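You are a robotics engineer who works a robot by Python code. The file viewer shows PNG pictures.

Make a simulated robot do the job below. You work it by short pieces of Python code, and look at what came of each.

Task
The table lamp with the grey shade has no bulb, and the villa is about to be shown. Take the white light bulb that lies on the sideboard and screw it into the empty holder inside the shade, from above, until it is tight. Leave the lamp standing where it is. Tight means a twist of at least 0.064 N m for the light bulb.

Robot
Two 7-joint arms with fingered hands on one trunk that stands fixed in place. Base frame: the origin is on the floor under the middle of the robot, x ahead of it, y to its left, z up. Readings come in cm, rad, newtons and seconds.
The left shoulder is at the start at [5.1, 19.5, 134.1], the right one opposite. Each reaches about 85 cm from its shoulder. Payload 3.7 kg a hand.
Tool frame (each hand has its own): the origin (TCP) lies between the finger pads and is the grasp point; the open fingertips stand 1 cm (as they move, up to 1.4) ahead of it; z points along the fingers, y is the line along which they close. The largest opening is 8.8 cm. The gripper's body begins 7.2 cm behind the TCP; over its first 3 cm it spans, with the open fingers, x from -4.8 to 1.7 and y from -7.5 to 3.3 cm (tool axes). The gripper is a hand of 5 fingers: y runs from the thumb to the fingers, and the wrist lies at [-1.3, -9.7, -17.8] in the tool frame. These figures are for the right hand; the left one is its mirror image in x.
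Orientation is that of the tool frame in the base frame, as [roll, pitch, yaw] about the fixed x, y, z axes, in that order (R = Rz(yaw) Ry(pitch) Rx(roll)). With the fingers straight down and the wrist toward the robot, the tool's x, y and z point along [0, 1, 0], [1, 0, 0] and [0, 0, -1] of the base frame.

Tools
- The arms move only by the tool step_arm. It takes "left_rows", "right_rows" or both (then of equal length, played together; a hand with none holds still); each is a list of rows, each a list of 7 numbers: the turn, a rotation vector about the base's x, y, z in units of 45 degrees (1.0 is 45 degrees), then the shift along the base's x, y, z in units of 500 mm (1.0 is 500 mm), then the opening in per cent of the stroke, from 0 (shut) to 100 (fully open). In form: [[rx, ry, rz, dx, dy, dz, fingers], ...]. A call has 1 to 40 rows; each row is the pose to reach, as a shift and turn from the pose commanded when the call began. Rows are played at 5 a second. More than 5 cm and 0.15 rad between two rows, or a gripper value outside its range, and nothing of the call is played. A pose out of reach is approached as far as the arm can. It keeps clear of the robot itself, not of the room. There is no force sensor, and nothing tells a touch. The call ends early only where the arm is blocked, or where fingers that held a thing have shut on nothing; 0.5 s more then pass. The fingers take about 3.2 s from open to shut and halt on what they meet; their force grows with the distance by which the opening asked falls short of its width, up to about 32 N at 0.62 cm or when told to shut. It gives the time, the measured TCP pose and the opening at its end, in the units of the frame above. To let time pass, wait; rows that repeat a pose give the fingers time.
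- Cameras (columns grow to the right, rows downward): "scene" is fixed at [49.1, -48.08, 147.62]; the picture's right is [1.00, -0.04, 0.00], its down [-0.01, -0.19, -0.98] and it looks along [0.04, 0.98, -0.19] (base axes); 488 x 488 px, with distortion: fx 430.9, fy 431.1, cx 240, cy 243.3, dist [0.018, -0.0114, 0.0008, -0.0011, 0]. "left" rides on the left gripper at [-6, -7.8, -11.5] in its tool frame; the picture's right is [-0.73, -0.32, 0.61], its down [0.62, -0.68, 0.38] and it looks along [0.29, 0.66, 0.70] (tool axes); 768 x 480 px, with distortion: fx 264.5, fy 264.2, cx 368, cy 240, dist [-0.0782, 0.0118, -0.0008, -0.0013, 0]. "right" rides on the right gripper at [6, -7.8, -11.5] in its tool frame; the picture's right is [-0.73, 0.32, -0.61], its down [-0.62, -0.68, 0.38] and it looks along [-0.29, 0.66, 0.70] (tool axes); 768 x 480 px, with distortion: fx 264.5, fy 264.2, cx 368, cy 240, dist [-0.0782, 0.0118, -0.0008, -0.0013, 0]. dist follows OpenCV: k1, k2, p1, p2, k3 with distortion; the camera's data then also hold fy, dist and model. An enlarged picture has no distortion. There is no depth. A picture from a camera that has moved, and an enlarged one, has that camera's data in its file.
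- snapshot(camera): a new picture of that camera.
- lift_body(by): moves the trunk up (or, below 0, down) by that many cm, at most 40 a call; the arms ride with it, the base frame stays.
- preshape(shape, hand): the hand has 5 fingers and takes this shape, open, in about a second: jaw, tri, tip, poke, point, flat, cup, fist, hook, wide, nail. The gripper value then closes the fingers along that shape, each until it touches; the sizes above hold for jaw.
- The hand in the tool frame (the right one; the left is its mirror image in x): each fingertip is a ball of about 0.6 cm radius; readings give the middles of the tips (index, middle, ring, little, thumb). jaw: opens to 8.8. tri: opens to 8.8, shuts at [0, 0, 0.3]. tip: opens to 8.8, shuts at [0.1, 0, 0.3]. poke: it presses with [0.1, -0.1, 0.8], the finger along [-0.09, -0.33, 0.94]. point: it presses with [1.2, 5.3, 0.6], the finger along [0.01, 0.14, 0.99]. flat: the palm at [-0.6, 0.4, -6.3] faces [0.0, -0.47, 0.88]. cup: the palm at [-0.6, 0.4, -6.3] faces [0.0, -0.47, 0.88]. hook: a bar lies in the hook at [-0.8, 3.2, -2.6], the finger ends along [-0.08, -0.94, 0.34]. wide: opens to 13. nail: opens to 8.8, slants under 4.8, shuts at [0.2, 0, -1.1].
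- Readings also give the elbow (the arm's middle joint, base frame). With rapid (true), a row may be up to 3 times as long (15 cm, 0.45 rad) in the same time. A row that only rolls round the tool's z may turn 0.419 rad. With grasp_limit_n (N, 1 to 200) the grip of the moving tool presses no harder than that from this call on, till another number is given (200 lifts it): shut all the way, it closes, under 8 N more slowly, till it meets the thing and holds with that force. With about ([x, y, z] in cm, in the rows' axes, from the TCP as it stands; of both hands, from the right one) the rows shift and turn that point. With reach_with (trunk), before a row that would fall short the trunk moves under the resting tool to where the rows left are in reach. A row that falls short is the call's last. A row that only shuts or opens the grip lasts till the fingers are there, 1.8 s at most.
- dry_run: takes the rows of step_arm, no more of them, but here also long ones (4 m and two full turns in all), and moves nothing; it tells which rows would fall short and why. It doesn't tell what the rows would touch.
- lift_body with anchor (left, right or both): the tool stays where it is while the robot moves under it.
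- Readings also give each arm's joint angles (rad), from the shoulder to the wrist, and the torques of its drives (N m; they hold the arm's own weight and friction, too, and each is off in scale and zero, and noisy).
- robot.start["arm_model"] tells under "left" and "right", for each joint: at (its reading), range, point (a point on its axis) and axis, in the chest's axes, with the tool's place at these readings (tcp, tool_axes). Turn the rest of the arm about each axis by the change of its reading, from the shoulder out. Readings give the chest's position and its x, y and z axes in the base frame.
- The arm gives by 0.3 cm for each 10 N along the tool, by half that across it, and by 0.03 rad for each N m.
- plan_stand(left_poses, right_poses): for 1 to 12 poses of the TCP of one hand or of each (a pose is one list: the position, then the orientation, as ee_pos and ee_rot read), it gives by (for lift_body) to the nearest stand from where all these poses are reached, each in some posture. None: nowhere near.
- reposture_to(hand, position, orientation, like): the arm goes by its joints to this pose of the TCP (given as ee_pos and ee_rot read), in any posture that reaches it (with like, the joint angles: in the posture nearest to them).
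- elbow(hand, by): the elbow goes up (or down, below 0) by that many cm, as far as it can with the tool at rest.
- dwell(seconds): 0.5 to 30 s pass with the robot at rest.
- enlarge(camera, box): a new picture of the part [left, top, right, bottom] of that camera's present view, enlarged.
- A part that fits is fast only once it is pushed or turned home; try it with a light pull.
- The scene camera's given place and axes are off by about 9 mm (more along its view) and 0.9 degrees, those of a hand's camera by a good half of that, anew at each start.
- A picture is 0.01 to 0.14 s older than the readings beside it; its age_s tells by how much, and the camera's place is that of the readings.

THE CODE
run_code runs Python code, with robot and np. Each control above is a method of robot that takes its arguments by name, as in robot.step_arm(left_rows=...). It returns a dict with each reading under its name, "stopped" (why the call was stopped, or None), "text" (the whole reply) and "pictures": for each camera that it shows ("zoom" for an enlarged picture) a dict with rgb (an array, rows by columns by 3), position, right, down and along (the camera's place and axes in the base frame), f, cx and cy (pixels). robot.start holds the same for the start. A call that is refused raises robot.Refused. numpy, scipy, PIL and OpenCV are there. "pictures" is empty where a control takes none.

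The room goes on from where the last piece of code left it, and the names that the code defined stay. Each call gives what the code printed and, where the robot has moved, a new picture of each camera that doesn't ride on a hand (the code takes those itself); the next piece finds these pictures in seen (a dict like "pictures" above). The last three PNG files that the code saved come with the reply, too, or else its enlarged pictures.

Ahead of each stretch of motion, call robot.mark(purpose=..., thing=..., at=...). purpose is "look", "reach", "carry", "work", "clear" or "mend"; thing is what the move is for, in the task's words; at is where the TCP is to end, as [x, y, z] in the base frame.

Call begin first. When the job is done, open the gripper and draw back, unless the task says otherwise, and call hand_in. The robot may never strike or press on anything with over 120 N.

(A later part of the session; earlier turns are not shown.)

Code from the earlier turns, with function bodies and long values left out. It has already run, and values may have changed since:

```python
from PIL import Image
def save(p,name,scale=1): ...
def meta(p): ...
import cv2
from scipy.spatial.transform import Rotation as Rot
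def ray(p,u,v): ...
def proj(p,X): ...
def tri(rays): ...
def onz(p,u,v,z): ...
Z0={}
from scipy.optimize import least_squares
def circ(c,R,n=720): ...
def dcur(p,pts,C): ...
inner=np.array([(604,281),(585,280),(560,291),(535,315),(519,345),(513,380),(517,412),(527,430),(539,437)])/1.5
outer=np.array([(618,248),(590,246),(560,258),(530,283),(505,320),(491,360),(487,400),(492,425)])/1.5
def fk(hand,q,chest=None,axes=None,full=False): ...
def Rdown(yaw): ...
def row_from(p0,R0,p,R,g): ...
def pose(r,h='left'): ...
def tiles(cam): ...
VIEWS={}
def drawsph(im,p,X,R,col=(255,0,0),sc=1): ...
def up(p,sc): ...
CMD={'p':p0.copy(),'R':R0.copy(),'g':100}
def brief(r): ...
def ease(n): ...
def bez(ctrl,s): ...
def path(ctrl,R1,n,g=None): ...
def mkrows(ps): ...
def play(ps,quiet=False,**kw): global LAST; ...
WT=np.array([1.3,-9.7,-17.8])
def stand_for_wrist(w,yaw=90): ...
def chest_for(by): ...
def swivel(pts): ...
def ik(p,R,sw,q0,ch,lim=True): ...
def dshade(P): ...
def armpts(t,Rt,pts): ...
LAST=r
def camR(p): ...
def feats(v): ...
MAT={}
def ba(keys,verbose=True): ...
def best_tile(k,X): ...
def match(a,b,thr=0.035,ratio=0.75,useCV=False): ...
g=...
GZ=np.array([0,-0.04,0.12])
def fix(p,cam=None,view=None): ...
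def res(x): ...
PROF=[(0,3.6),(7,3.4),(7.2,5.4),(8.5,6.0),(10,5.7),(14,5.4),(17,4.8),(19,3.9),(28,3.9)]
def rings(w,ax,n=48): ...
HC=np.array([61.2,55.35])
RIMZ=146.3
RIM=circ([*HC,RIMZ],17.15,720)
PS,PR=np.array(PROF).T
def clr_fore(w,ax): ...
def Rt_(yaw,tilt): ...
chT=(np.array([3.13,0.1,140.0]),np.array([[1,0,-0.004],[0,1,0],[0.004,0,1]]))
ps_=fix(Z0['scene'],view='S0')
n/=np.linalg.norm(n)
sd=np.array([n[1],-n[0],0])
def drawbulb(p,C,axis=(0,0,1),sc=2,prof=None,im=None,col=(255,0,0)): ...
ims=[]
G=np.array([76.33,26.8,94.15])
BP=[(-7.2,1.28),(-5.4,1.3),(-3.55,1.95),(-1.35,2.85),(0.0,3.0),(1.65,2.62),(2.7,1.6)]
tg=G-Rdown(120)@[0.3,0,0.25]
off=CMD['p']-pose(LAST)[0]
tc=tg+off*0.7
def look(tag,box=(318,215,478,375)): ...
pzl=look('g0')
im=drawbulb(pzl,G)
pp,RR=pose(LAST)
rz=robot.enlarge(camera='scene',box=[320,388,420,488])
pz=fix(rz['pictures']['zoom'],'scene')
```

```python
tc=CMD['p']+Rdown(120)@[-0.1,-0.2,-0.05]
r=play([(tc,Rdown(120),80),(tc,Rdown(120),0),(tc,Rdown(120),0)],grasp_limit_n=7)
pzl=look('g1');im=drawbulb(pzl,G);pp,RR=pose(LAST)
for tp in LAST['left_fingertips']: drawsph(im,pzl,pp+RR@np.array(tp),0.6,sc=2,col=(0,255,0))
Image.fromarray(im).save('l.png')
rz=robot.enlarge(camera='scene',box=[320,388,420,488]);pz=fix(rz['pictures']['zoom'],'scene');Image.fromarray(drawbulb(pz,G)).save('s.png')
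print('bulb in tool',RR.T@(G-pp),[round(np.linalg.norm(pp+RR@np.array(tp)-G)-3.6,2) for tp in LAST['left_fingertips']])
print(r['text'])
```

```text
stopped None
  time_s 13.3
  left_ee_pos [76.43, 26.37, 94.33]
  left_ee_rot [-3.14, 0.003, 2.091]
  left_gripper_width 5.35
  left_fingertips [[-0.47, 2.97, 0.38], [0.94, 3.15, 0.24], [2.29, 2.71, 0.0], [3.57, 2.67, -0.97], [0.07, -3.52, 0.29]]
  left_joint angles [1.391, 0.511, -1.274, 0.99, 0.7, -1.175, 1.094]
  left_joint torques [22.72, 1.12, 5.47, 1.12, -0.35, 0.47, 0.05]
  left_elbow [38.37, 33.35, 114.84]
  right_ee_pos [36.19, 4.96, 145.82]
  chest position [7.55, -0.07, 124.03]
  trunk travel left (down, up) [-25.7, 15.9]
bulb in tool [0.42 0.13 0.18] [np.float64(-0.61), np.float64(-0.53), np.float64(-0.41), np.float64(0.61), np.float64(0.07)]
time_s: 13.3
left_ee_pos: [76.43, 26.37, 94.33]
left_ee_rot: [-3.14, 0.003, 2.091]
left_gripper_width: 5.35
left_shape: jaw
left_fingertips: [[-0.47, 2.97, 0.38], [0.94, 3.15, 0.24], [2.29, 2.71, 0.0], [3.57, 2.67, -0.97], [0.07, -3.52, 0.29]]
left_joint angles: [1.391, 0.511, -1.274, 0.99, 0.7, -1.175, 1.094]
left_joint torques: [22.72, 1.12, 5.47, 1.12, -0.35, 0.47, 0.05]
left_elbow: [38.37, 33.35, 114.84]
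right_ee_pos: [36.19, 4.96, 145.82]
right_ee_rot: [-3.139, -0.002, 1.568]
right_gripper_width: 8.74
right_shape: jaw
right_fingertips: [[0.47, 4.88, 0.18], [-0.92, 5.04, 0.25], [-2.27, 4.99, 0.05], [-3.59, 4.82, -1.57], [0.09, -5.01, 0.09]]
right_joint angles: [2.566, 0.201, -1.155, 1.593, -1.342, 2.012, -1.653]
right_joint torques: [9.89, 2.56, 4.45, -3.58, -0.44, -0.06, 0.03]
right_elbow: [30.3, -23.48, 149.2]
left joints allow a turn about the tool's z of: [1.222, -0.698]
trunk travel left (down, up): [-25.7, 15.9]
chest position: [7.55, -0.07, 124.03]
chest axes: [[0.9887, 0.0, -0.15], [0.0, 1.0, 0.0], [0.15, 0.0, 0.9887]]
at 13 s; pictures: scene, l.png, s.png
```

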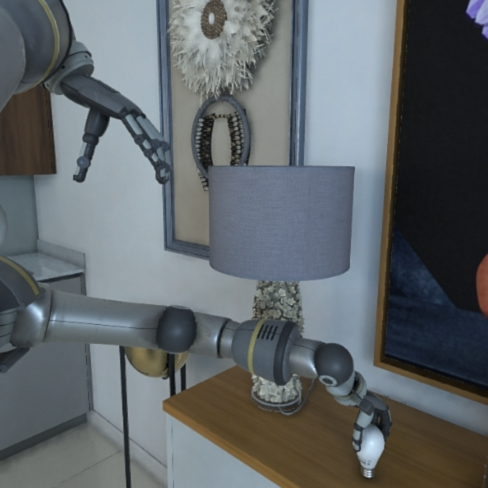

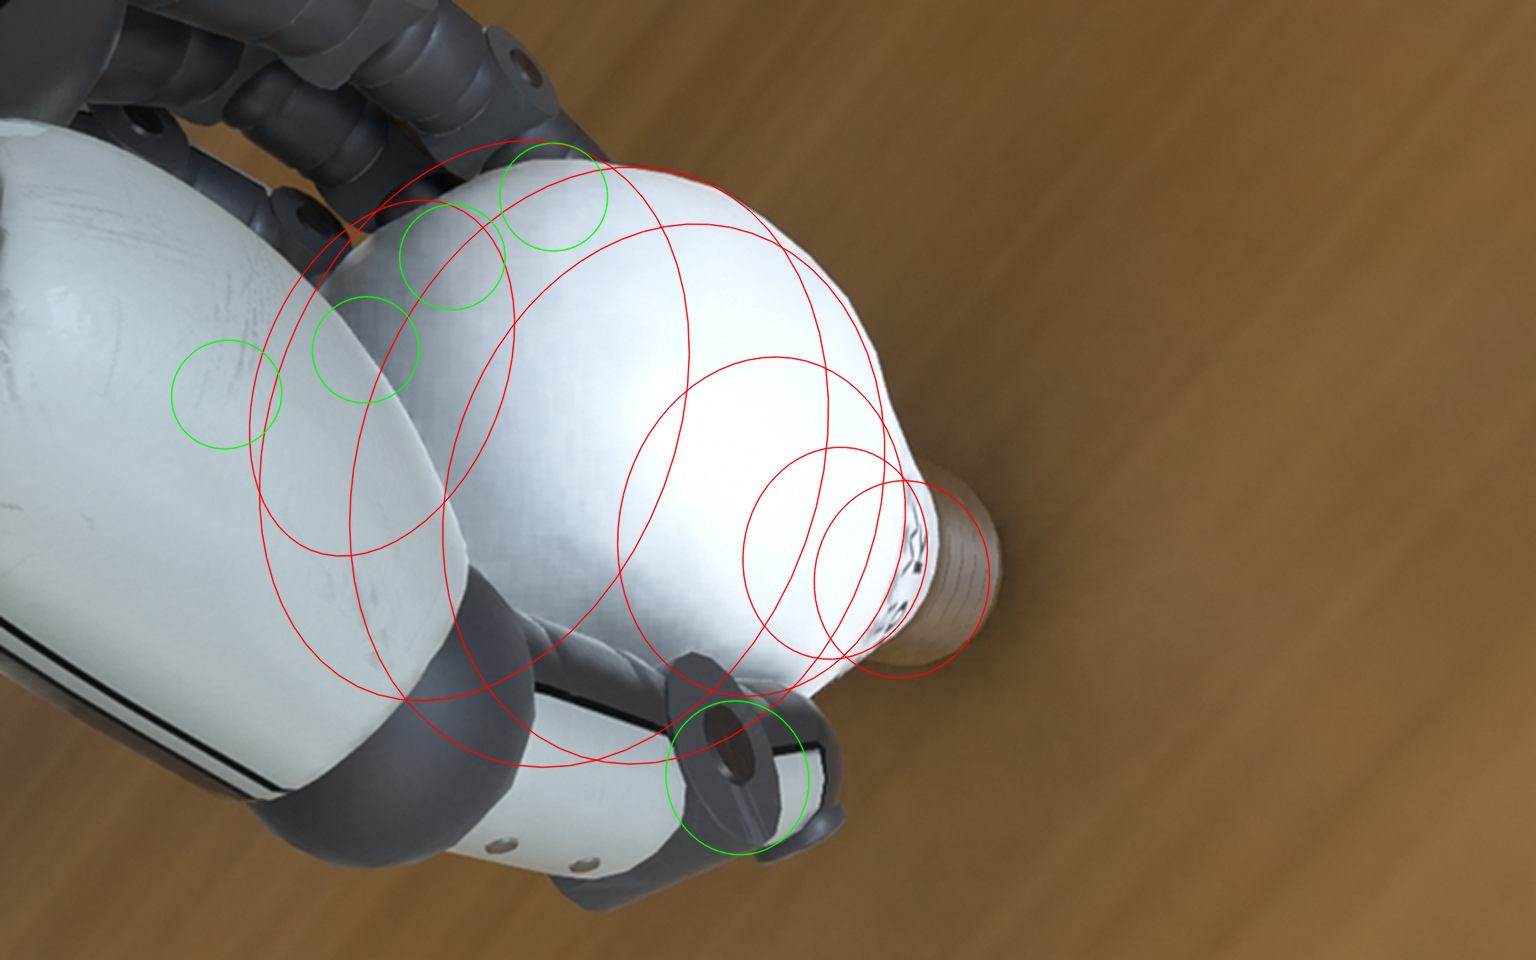

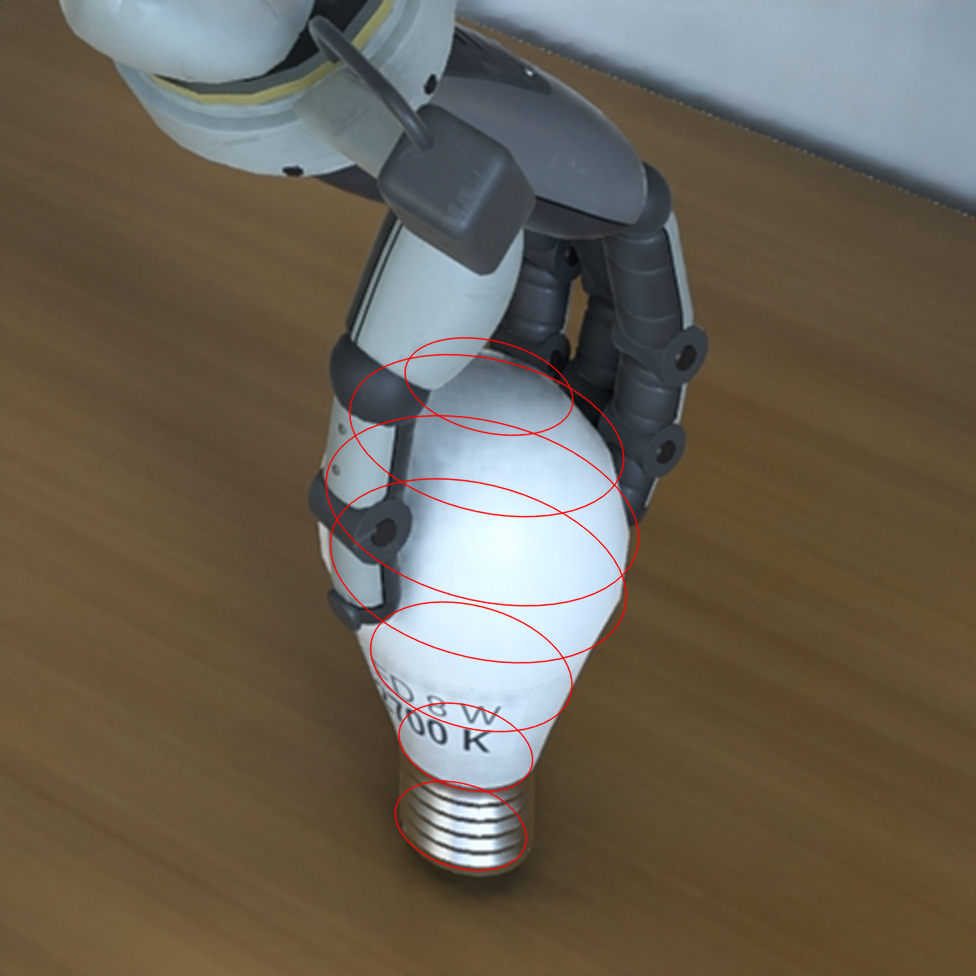

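```python
robot.mark(purpose='carry',thing='white light bulb',at=[61.2,55.3,138.0])
ps=path([[76.4,26.0,106],[68,21,116],[54,25,126]],Rdown(120),14)
d=robot.dry_run(left_rows=mkrows(ps));print(d['text'])
assert 'every row' in d['text']
r=play(ps)
assert r['stopped'] is None and r['left_gripper_width']>4.8
r=robot.lift_body(by=15.9);brief(r);LAST=r;print(r['chest axes'])
CMD['p'],CMD['R']=pose(r)
pzl=look('c1');save(pzl,'l.png',1.5)
rz=robot.enlarge(camera='scene',box=[200,150,320,270]);Z0['c1s']=(rz['pictures']['zoom'],LAST);save(Z0['c1s'][0],'s.png',2)
f=robot.snapshot(camera='right')['pictures']['right'];save(f,'r.png',1.5)
```

```text
every row is in reach
left fingertips at the last pose, as now bent (base frame): [[56.9, 26.0, 125.5], [56.2, 27.3, 125.6], [55.2, 28.3, 125.9], [54.6, 29.4, 126.9], [51.0, 23.2, 125.6]]
  stopped None
  time_s 16.6
  left_ee_pos [54.13, 25.11, 125.85]
  left_ee_rot [-3.14, 0.001, 2.091]
  left_gripper_width 5.36
  left_fingertips [[-0.47, 2.97, 0.38], [0.94, 3.15, 0.24], [2.29, 2.71, 0.0], [3.57, 2.67, -0.97], [0.0, -3.58, 0.27]]
  left_joint angles [2.096, 0.963, -1.401, 1.955, 1.29, -1.862, 1.379]
  left_joint torques [15.16, -3.38, 6.21, -2.59, -0.37, 0.38, 0.09]
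  left_elbow [29.28, 45.29, 132.1]
  right_ee_pos [36.16, 4.97, 145.81]
  chest position [7.53, -0.07, 124.03]
  trunk travel left (down, up) [-25.7, 15.9]
  stopped None
  time_s 19.1
  left_ee_pos [54.0, 25.04, 141.78]
  left_ee_rot [-3.14, 0.003, 2.091]
  left_gripper_width 5.41
  left_fingertips [[-0.47, 2.97, 0.38], [0.94, 3.15, 0.24], [2.29, 2.71, 0.0], [3.57, 2.67, -0.97], [0.0, -3.58, 0.27]]
  left_joint angles [1.628, 0.824, -1.019, 1.81, 1.042, -2.005, 1.215]
  left_joint torques [17.96, -1.31, 6.23, -1.28, -0.29, 0.31, 0.0]
  left_elbow [29.7, 42.13, 143.01]
  right_ee_pos [36.19, 5.01, 161.51]
  chest position [3.26, 0.0, 140.03]
  trunk travel left (down, up) [-41.6, 0.0]
[[1.0, 0.0, -0.0077], [0.0, 1.0, 0.0], [0.0077, 0.0, 1.0]]
at 19 s; pictures: scene, l.png, s.png, r.png
```

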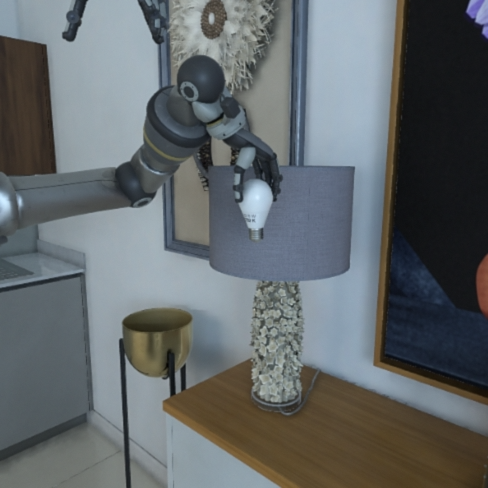

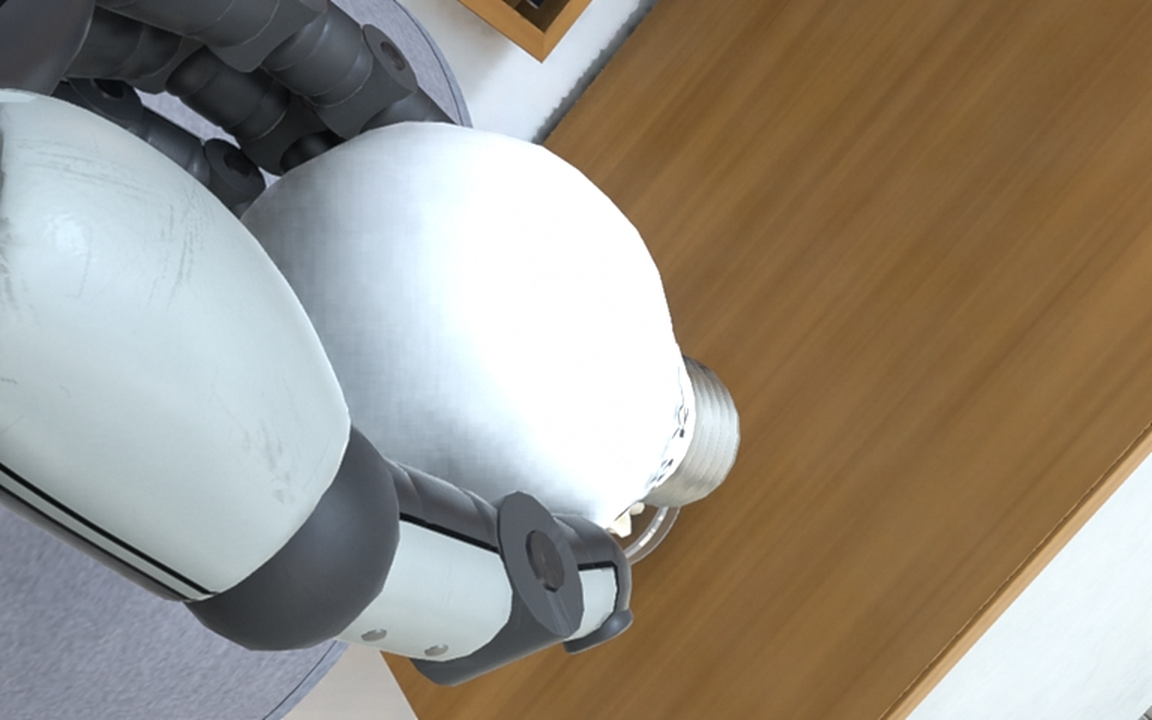

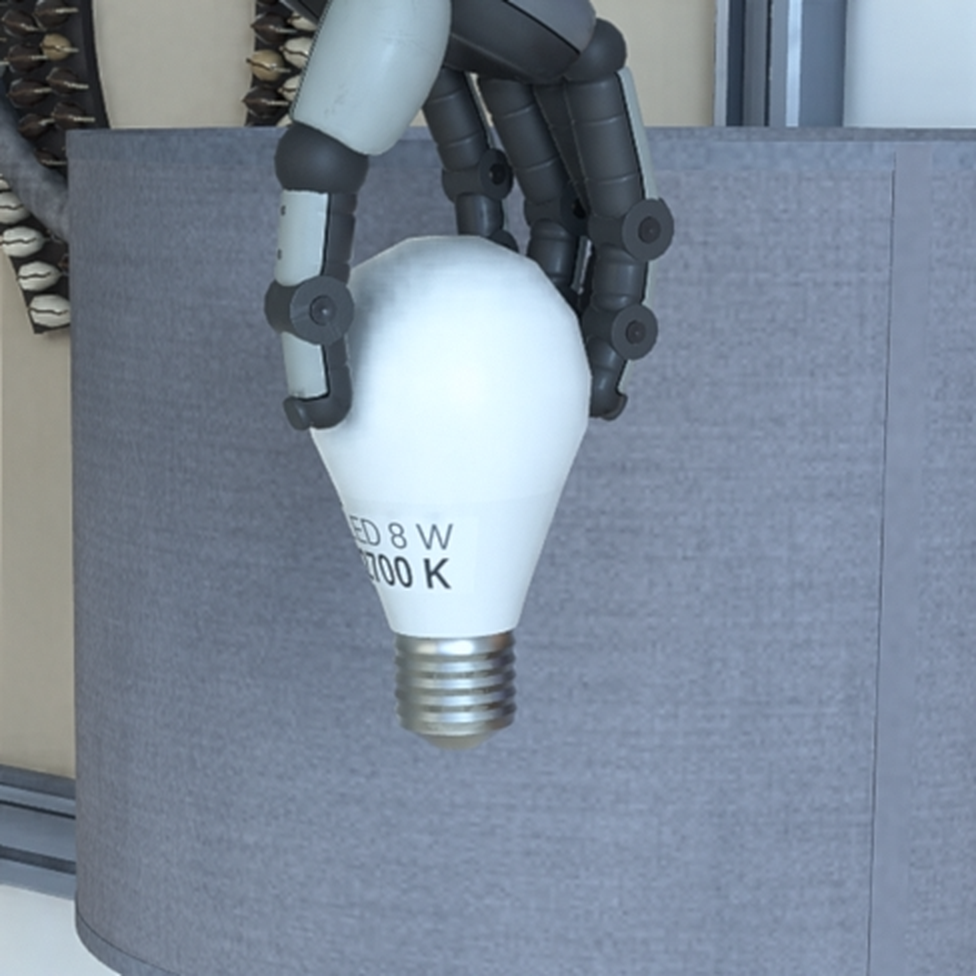

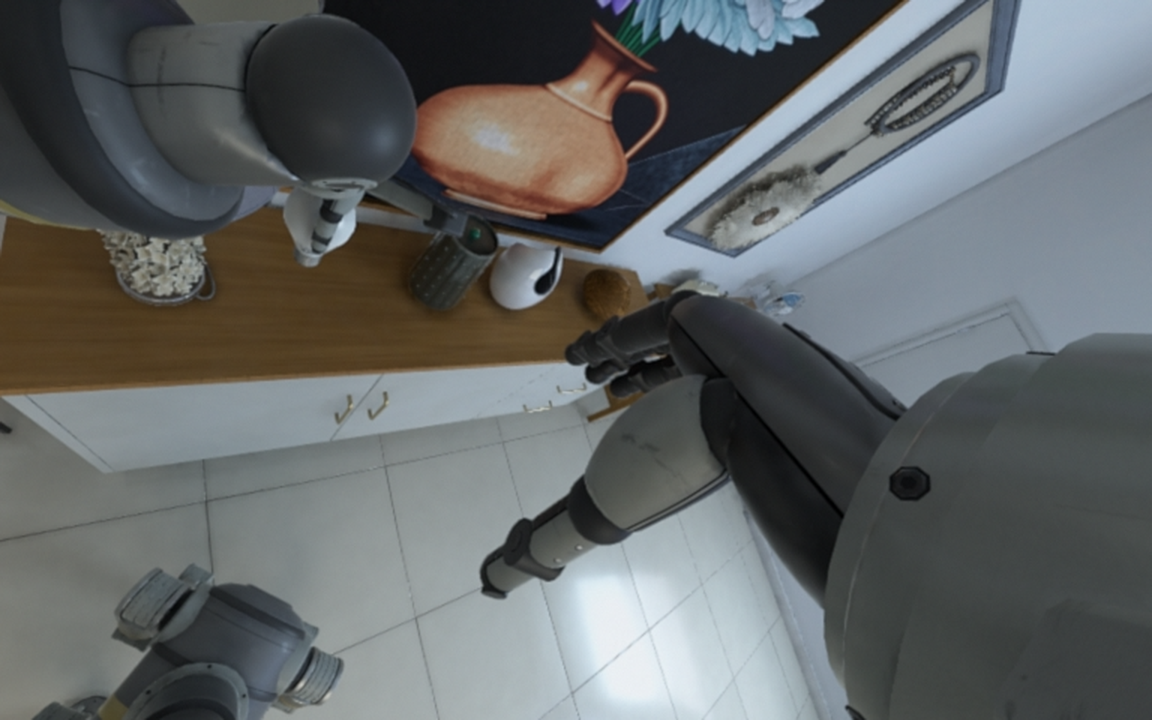

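```python
rz=robot.enlarge(camera='scene',box=[217,169,297,249]);Z0['c1s']=(rz['pictures']['zoom'],LAST)
pzs=fix(Z0['c1s'][0],'scene');save(pzs,'s.png',2)
pzl=look('c1',(345,230,455,340));save(pzl,'l.png',2)
```

```text
at 19 s; pictures: s.png, l.png
```

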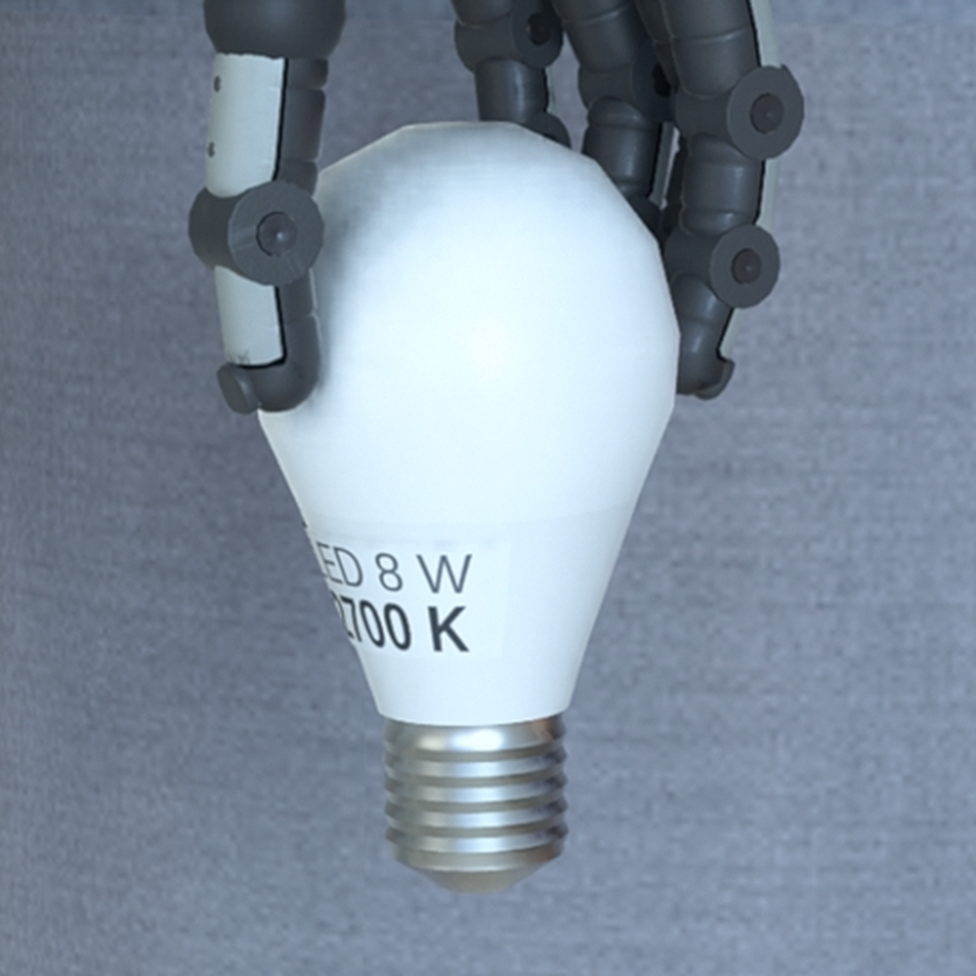

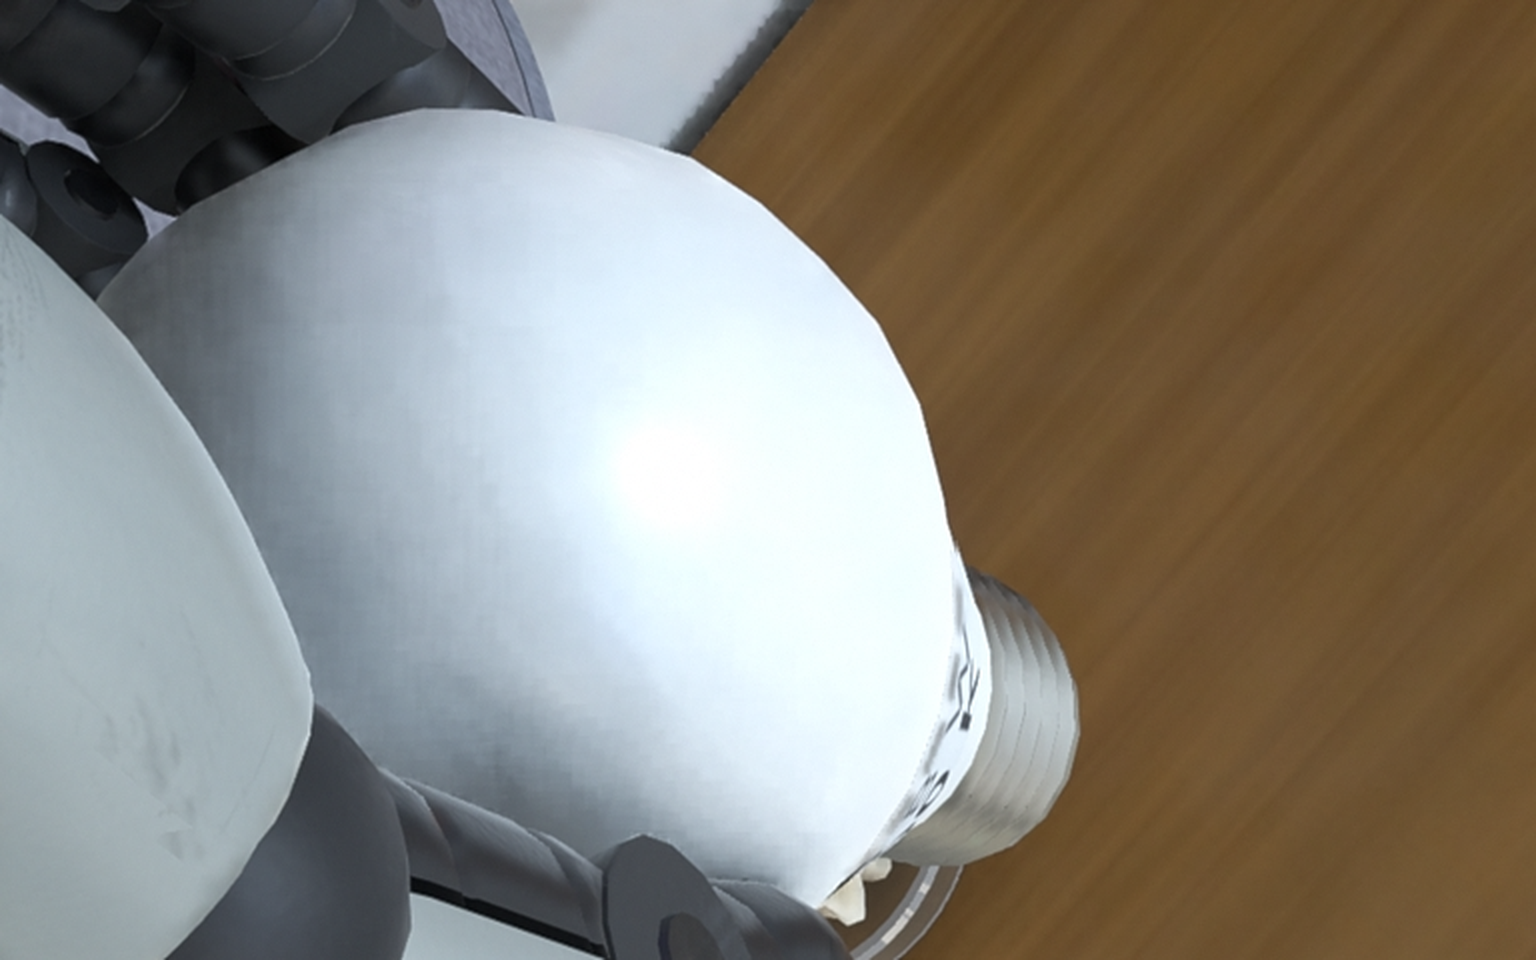

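```python
BP=[(-7.73,0.0),(-7.72,0.4),(-7.17,1.2),(-6.92,1.27),(-5.3,1.27),(-5.25,1.31),(-3.7,1.9),(-2.4,2.3),(-1.04,2.87),(0,3.0),(1.29,2.72),(2.46,1.85),(2.93,0.7),(2.97,0)]
_h=np.concatenate([np.linspace(BP[i][0],BP[i+1][0],12) for i in range(len(BP)-1)]);_r=np.concatenate([np.linspace(BP[i][1],BP[i+1][1],12) for i in range(len(BP)-1)])
def silres(rays_,C,ax,hs=_h,rs=_r):
    out=[]
    for o,d in rays_:
        cen=C+np.outer(hs,ax);tt=((cen-o)@ax)/(d@ax);X=o+np.outer(tt,d)
        if abs(d@ax)>0.3:
            v=X-cen;L=np.linalg.norm(v,axis=1);k=np.argmin(L-rs);n=v[k]/L[k];tg=np.cross(ax,n);nn=np.cross(d,tg);nn/=np.linalg.norm(nn)
            out.append((L[k]-rs[k])*abs(nn@n))
        else:
            t0=(C-o)@d;Y=o+np.outer(t0+np.linspace(-5,5,400),d)-C;h=Y@ax;rr=np.linalg.norm(Y-np.outer(h,ax),axis=1)
            poly=np.array([(r_,h_) for h_,r_ in BP]+[(-r_,h_) for h_,r_ in BP[::-1]]);a=poly[:-1];b=poly[1:];e=b-a;Q=np.c_[rr,h]
            u=np.clip(((Q[:,None]-a)*e).sum(2)/((e*e).sum(1)+1e-12),0,1);dd=np.linalg.norm(Q[:,None]-a-u[...,None]*e,axis=2).min(1)
            ins=rr<np.interp(h,[b_[0] for b_ in BP],[b_[1] for b_ in BP],left=-1,right=-1)
            out.append(np.where(ins,-dd,dd).min())
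    return np.array(out)
sS=np.array([(320,170),(370,143),(450,122),(550,141),(593,160),(630,208),(668,290),(679,337),(673,412),(650,468),(610,575),(585,660),(571,708),(380,713),(360,665),(300,510),(262,422),(385,772),(386,832),(568,830),(568,770),(478,893)])/2
sL=np.array([(100,297),(150,238),(230,187),(330,135),(420,109),(500,110),(600,131),(690,157),(765,206),(875,320),(920,405),(945,510),(860,870),(825,905)])/2
cL=np.array([(975,569),(1020,595),(1055,635),(1075,680),(1079,730),(1068,780),(1045,820),(1005,850),(960,866),(915,865)])/2
pp,RR=pose(LAST)
rS=[ray(pzs,*u) for u in sS];rL=[ray(pzl,*u) for u in sL];rC=[ray(pzl,*u) for u in cL]
def axis_of(x): a=np.array([x[3],x[4],1.]);return -a/np.linalg.norm(a)
def f(x):
    C=pp+RR@x[:3];ax=RR@axis_of(x)
    return np.r_[silres(rS,C+[x[5],0,x[6]],ax),silres(rL,C,ax)+0.01,silres(rC,C,ax),x[5:7]*0.2]
s=least_squares(f,[0.3,-0.2,0.2,0.01,0.03,0.01,0.01],diff_step=None,x_scale=[1,1,1,.1,.1,1,1]);print(np.round(s.x,3).tolist(),np.round(s.fun,2))
BT=s.x[:3].copy();BA=-axis_of(s.x);print('cap in tool',BT+7*BA,'tilt',np.degrees(s.x[3:5]))
Image.fromarray(drawbulb(pzl,pp+RR@BT,-RR@BA)).save('l.png')
```

```text
[0.234, -0.381, 0.079, 0.012, 0.05, 0.032, -0.149] [ 0.04  0.05  0.05  0.02 -0.01 -0.01 -0.01 -0.    0.03  0.02 -0.04  0.01  0.05  0.01  0.    0.01 -0.02  0.02  0.04  0.04  0.04  0.08 -0.02  0.    0.   -0.
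 -0.01  0.    0.    0.01  0.01  0.01  0.01 -0.02 -0.06 -0.    0.    0.   -0.   -0.   -0.01 -0.    0.01  0.01  0.02  0.03  0.01 -0.03]
cap in tool [ 0.32 -0.03  7.07] tilt [0.69 2.86]
at 19 s; pictures: l.png
```

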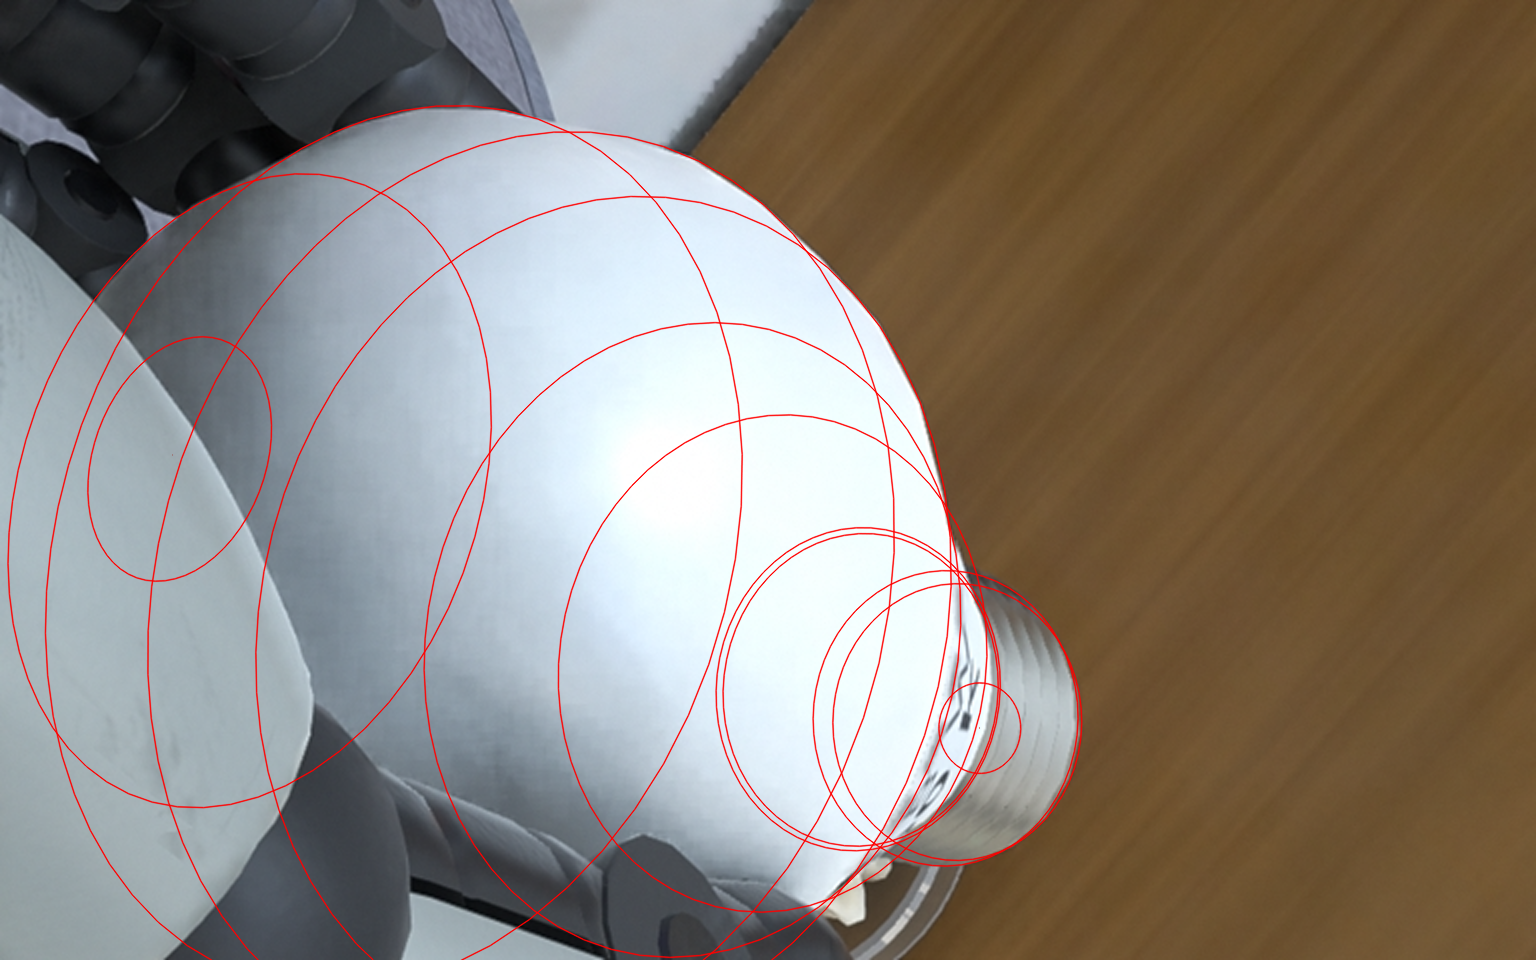

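```python
def align(a):
    a=np.array(a)/np.linalg.norm(a);v=np.cross(a,[0,0,1.]);s_=np.linalg.norm(v)
    return Rot.from_rotvec(v/s_*np.arcsin(s_)).as_matrix() if s_>1e-9 else np.eye(3)
RA=align(BA)
def Rb(yaw): return Rdown(yaw)@RA
def status(r=None):
    r=r or LAST;ch=(np.array(r['chest position']),np.array(r['chest axes']))
    t,Rt,pts=fk('left',r['left_joint angles'],*ch,True);pp,RR=pose(r);ax=pts[4]-pts[5];ax/=np.linalg.norm(ax);w=pp+RR@WT
    c=clr_fore(w,ax)
    print('swivel %.0f forearm-rim %.1f stretch %.1f'%(np.degrees(swivel(pts)),c,np.linalg.norm(pts[5]-pts[1])),'globe',pp+RR@BT,'cap',pp+RR@(BT+7*BA),'yaw %.1f'%(np.degrees(r['left_ee_rot'][2])%360))
    return c
ps=path([[52,26,158],[48,30,160],[48,42,159],[53.5,49.5,156.5]],Rb(138),16)
for p,R,g_ in ps:
    pts_=np.array([p+R@(BT+7.7*BA),p+R@BT,p+R@[3.6,4.5,-2]]);print(p.round(1),(dshade(pts_)-[1,3,1]).round(1),end=' | ')
d=robot.dry_run(left_rows=mkrows(ps));print(d['text'])
assert 'every row' in d['text']
r=play(ps);status()
f=robot.snapshot(camera='left')['pictures']['left'];save(f,'l.png',1.5)
VIEWS['L4']=dict(cam='left',tiles=tiles('left'),full=f,read=r)
u=proj(fix(f,'left'),[*HC,130.9])[0].astype(int).tolist()
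pzl=look('h1',(u[0]-40,u[1]-40,u[0]+40,u[1]+40));save(pzl,'h.png',2)
```

```text
[ 54.   25.1 142.1] [12.5 10.8  7. ] | [ 53.8  25.1 143.2] [12.5 10.8  6.9] | [ 53.6  25.3 144.9] [12.4 10.7  6.8] | [ 53.2  25.6 147.2] [12.3 10.6  7.1] | [ 52.6  26.1 149.9] [12.  10.7  8.1] | [ 51.8  27.1 152.8] [11.3 11.1  9.7] | [ 50.8  29.  155.6] [10.1 11.5 11.4] | [ 49.9  31.9 157.6] [ 8.5 11.4 12.5] | [ 49.5  35.5 158.4] [ 6.4 10.5 12.9] | [ 49.6  39.  158.5] [ 4.4  9.5 13.1] | [ 50.2  42.1 158.2] [ 3.1  8.8 13.3] | [ 51.   44.8 157.7] [ 3.2  8.5 13.5] | [ 51.9  46.9 157.3] [ 4.1  8.6 13.7] | [ 52.7  48.4 156.9] [ 5.2  8.8 13.9] | [ 53.3  49.2 156.6] [ 5.9  9.1 14. ] | [ 53.5  49.5 156.5] [ 6.2  9.2 14. ] | every row is in reach
left fingertips at the last pose, as now bent (base frame): [[55.9, 51.3, 156.0], [54.9, 52.3, 156.1], [53.6, 53.0, 156.4], [52.7, 53.9, 157.4], [51.1, 46.7, 156.4]]
  stopped None
  time_s 22.5
  left_ee_pos [53.43, 49.42, 156.71]
  left_ee_rot [-3.087, 0.011, 2.413]
  left_gripper_width 5.15
  left_fingertips [[-0.45, 2.99, 0.35], [0.91, 3.12, 0.39], [2.31, 2.77, -0.02], [3.57, 2.67, -0.97], [0.11, -3.49, 0.2]]
  left_joint angles [2.389, 0.883, -1.794, 0.974, 1.297, -1.782, 0.744]
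  left_joint torques [14.99, -10.15, 4.72, -0.73, -0.29, 0.67, 0.06]
  left_elbow [21.89, 43.34, 156.19]
  right_ee_pos [36.21, 5.03, 161.55]
  chest position [3.26, 0.01, 139.98]
  trunk travel left (down, up) [-41.6, 0.0]
swivel 100 forearm-rim 17.9 stretch 59.4 globe [ 53.    49.29 156.65] cap [ 52.97  49.27 149.65] yaw 138.3
at 23 s; pictures: scene, l.png, h.png
```

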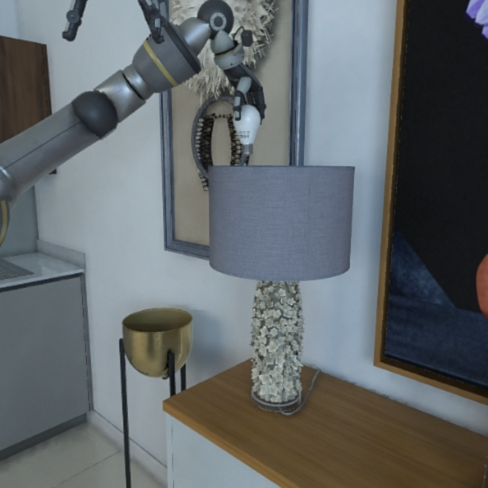

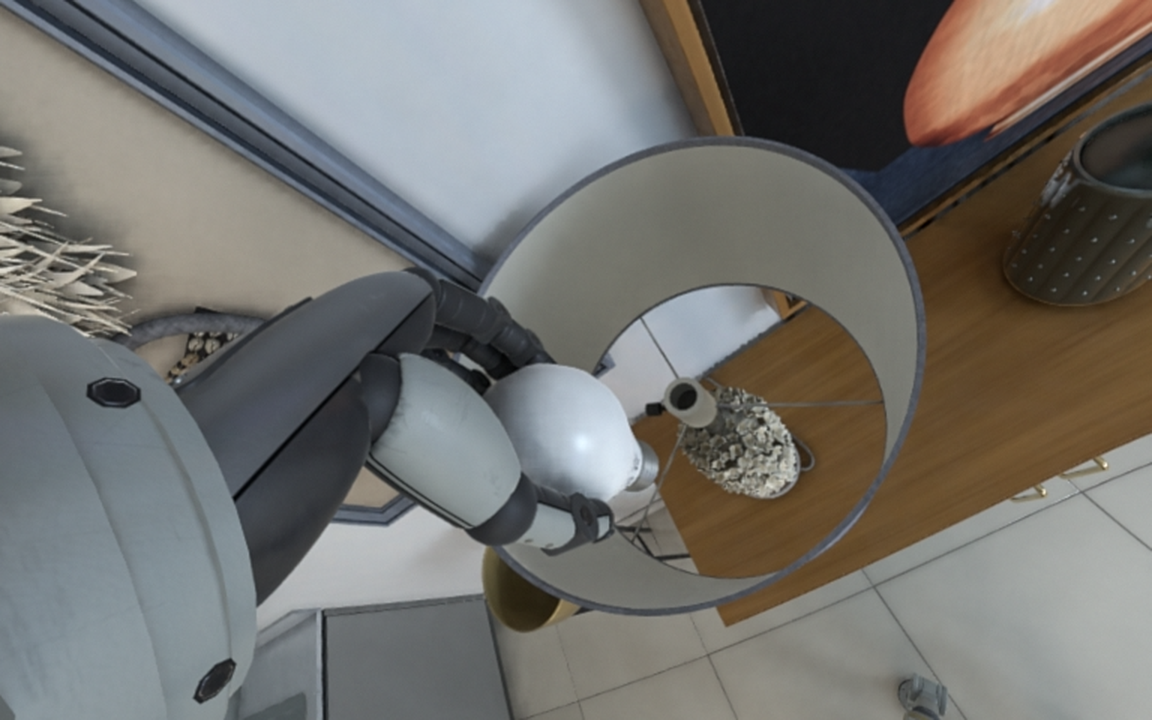

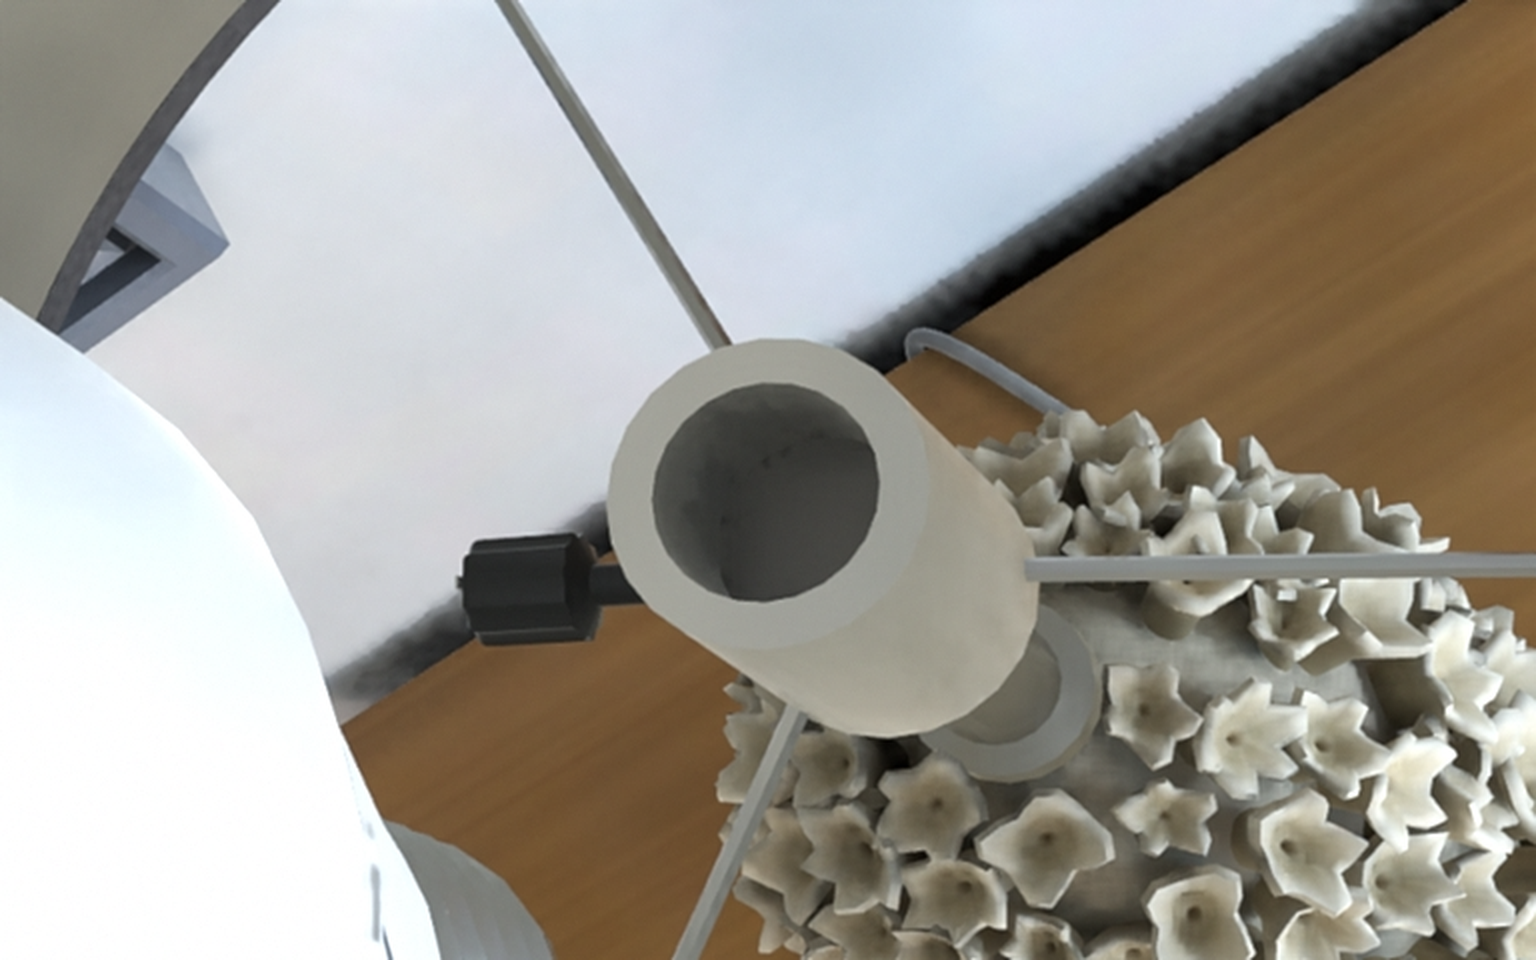

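```python
feats(VIEWS['L4'])
for a in VIEWS:
    if a!='L4': MAT[a,'L4']=match(a,'L4');print(a,len(MAT[a,'L4']),end='; ')
MOUNT,CV=ba(VIEWS)
ph0=fix(Z0['hold'],view='L0');ph1=fix(Z0['h1'][0],view='L4')
in1=np.array([(653,495),(661,455),(690,415),(730,390),(775,383),(820,393),(855,419),(876,460),(879,495),(868,535),(840,572),(800,596),(760,601),(715,592),(680,565),(659,530)])/2
out1=np.array([(608,500),(616,450),(650,395),(700,357),(770,339),(830,346),(880,373),(613,550),(645,602)])/2
f=lambda x: np.concatenate([dcur(ph0,inner,circ(x[:3],x[3],4000)),dcur(ph0,outer,circ(x[:3],x[4],4000)),dcur(ph1,in1,circ(x[:3],x[3],4000)),dcur(ph1,out1,circ(x[:3],x[4],4000))])
X,e=tri([ray(ph0,573/1.5,361/1.5),ray(ph1,766/2,492/2)]);print(X,e)
s=least_squares(f,[*X,1.4,2.0]);print(s.x,np.abs(s.fun).max())
rz=robot.enlarge(camera='scene',box=[207,88,287,168]);Z0['c2s']=(rz['pictures']['zoom'],LAST)
pzs=fix(Z0['c2s'][0],'scene');pp,RR=pose(LAST)
pzl=look('c2',(345,230,455,340))
def contour(p,C,ax,n=70):
    sc=4;h,w=p['rgb'].shape[:2];m=np.zeros((h*sc,w*sc),np.uint8)
    a=np.cross(ax,[1,0,0]);a/=np.linalg.norm(a);b=np.cross(ax,a);tt=np.linspace(0,2*np.pi,90)
    Q=[(proj(p,C+ax*h_+r_*(np.outer(np.cos(tt),a)+np.outer(np.sin(tt),b)))+0.5)*sc-0.5 for h_,r_ in BP]
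    for i in range(len(Q)-1): cv2.fillConvexPoly(m,cv2.convexHull(np.round(np.vstack([Q[i],Q[i+1]])).astype(np.int32)),1)
    c=max(cv2.findContours(m,cv2.RETR_EXTERNAL,cv2.CHAIN_APPROX_NONE)[0],key=len)[:,0].astype(float)
    return (c+0.5)/sc-0.5
def drawout(p,C,ax,sc=2,im=None,col=(255,0,0)):
    im=up(p,sc) if im is None else im
    for u in contour(p,C,ax)[::12]: cv2.circle(im,tuple(np.round((u+0.5)*sc-0.5).astype(int).tolist()),1,col,-1)
    return im
Image.fromarray(drawout(pzs,pp+RR@BT,-RR@BA)).save('s.png');Image.fromarray(drawout(pzl,pp+RR@BT,-RR@BA)).save('l.png')
```

```text
L0 27; R0 12; S0 20; L1 19; L2 24; R2 13; L3 11; left [0.17 0.14 0.01] [-0.52 -0.32 -0.02] sd [0.19 0.19 0.19] [0.09 0.08 0.12]
right [-0.25 -0.15 -0.43] [ 0.42 -0.16  0.08] sd [0.19 0.19 0.2 ] [0.09 0.08 0.12]
scene [ 0.48  0.21 -0.21] [ 0.03 -1.02 -0.26] sd [0.29 0.28 0.24] [0.15 0.14 0.09]
L0 [-0.01 -0.01  0.01] [-0.03 -0.01 -0.03]
R0 [-0.07  0.02  0.05] [ 0.04 -0.02  0.  ]
S0 [ 0. -0. -0.] [ 0.   -0.01 -0.  ]
L1 [-0.02 -0.   -0.07] [-0.02 -0.03  0.02]
L2 [0.05 0.04 0.08] [ 0.06  0.04 -0.03]
R2 [ 0.06 -0.02 -0.05] [-0.03  0.01  0.  ]
L3 [-0.02 -0.02 -0.02] [-0.03 -0.    0.05]
L4 [0. 0. 0.] [0. 0. 0.]
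[('L0R0', 0.24), ('L0L1', 0.23), ('L0L2', 0.27), ('L0R2', 0.29), ('R0S0', 0.1), ('R0L1', 0.19), ('R0L2', 0.31), ('R0R2', 0.16), ('S0L1', 0.09), ('S0L2', 0.08), ('S0R2', 0.09), ('S0L3', 0.3), ('L1L2', 0.16), ('L1R2', 0.19), ('L1L3', 0.33), ('L2R2', 0.38), ('L2L3', 0.3)]
[ 60.96  55.17 131.2 ] [0.03110411467679728, 0.031104114676798505]
[ 60.97  55.23 131.16   1.42   2.04] 0.16813465270653438
at 23 s; pictures: s.png, l.png
```

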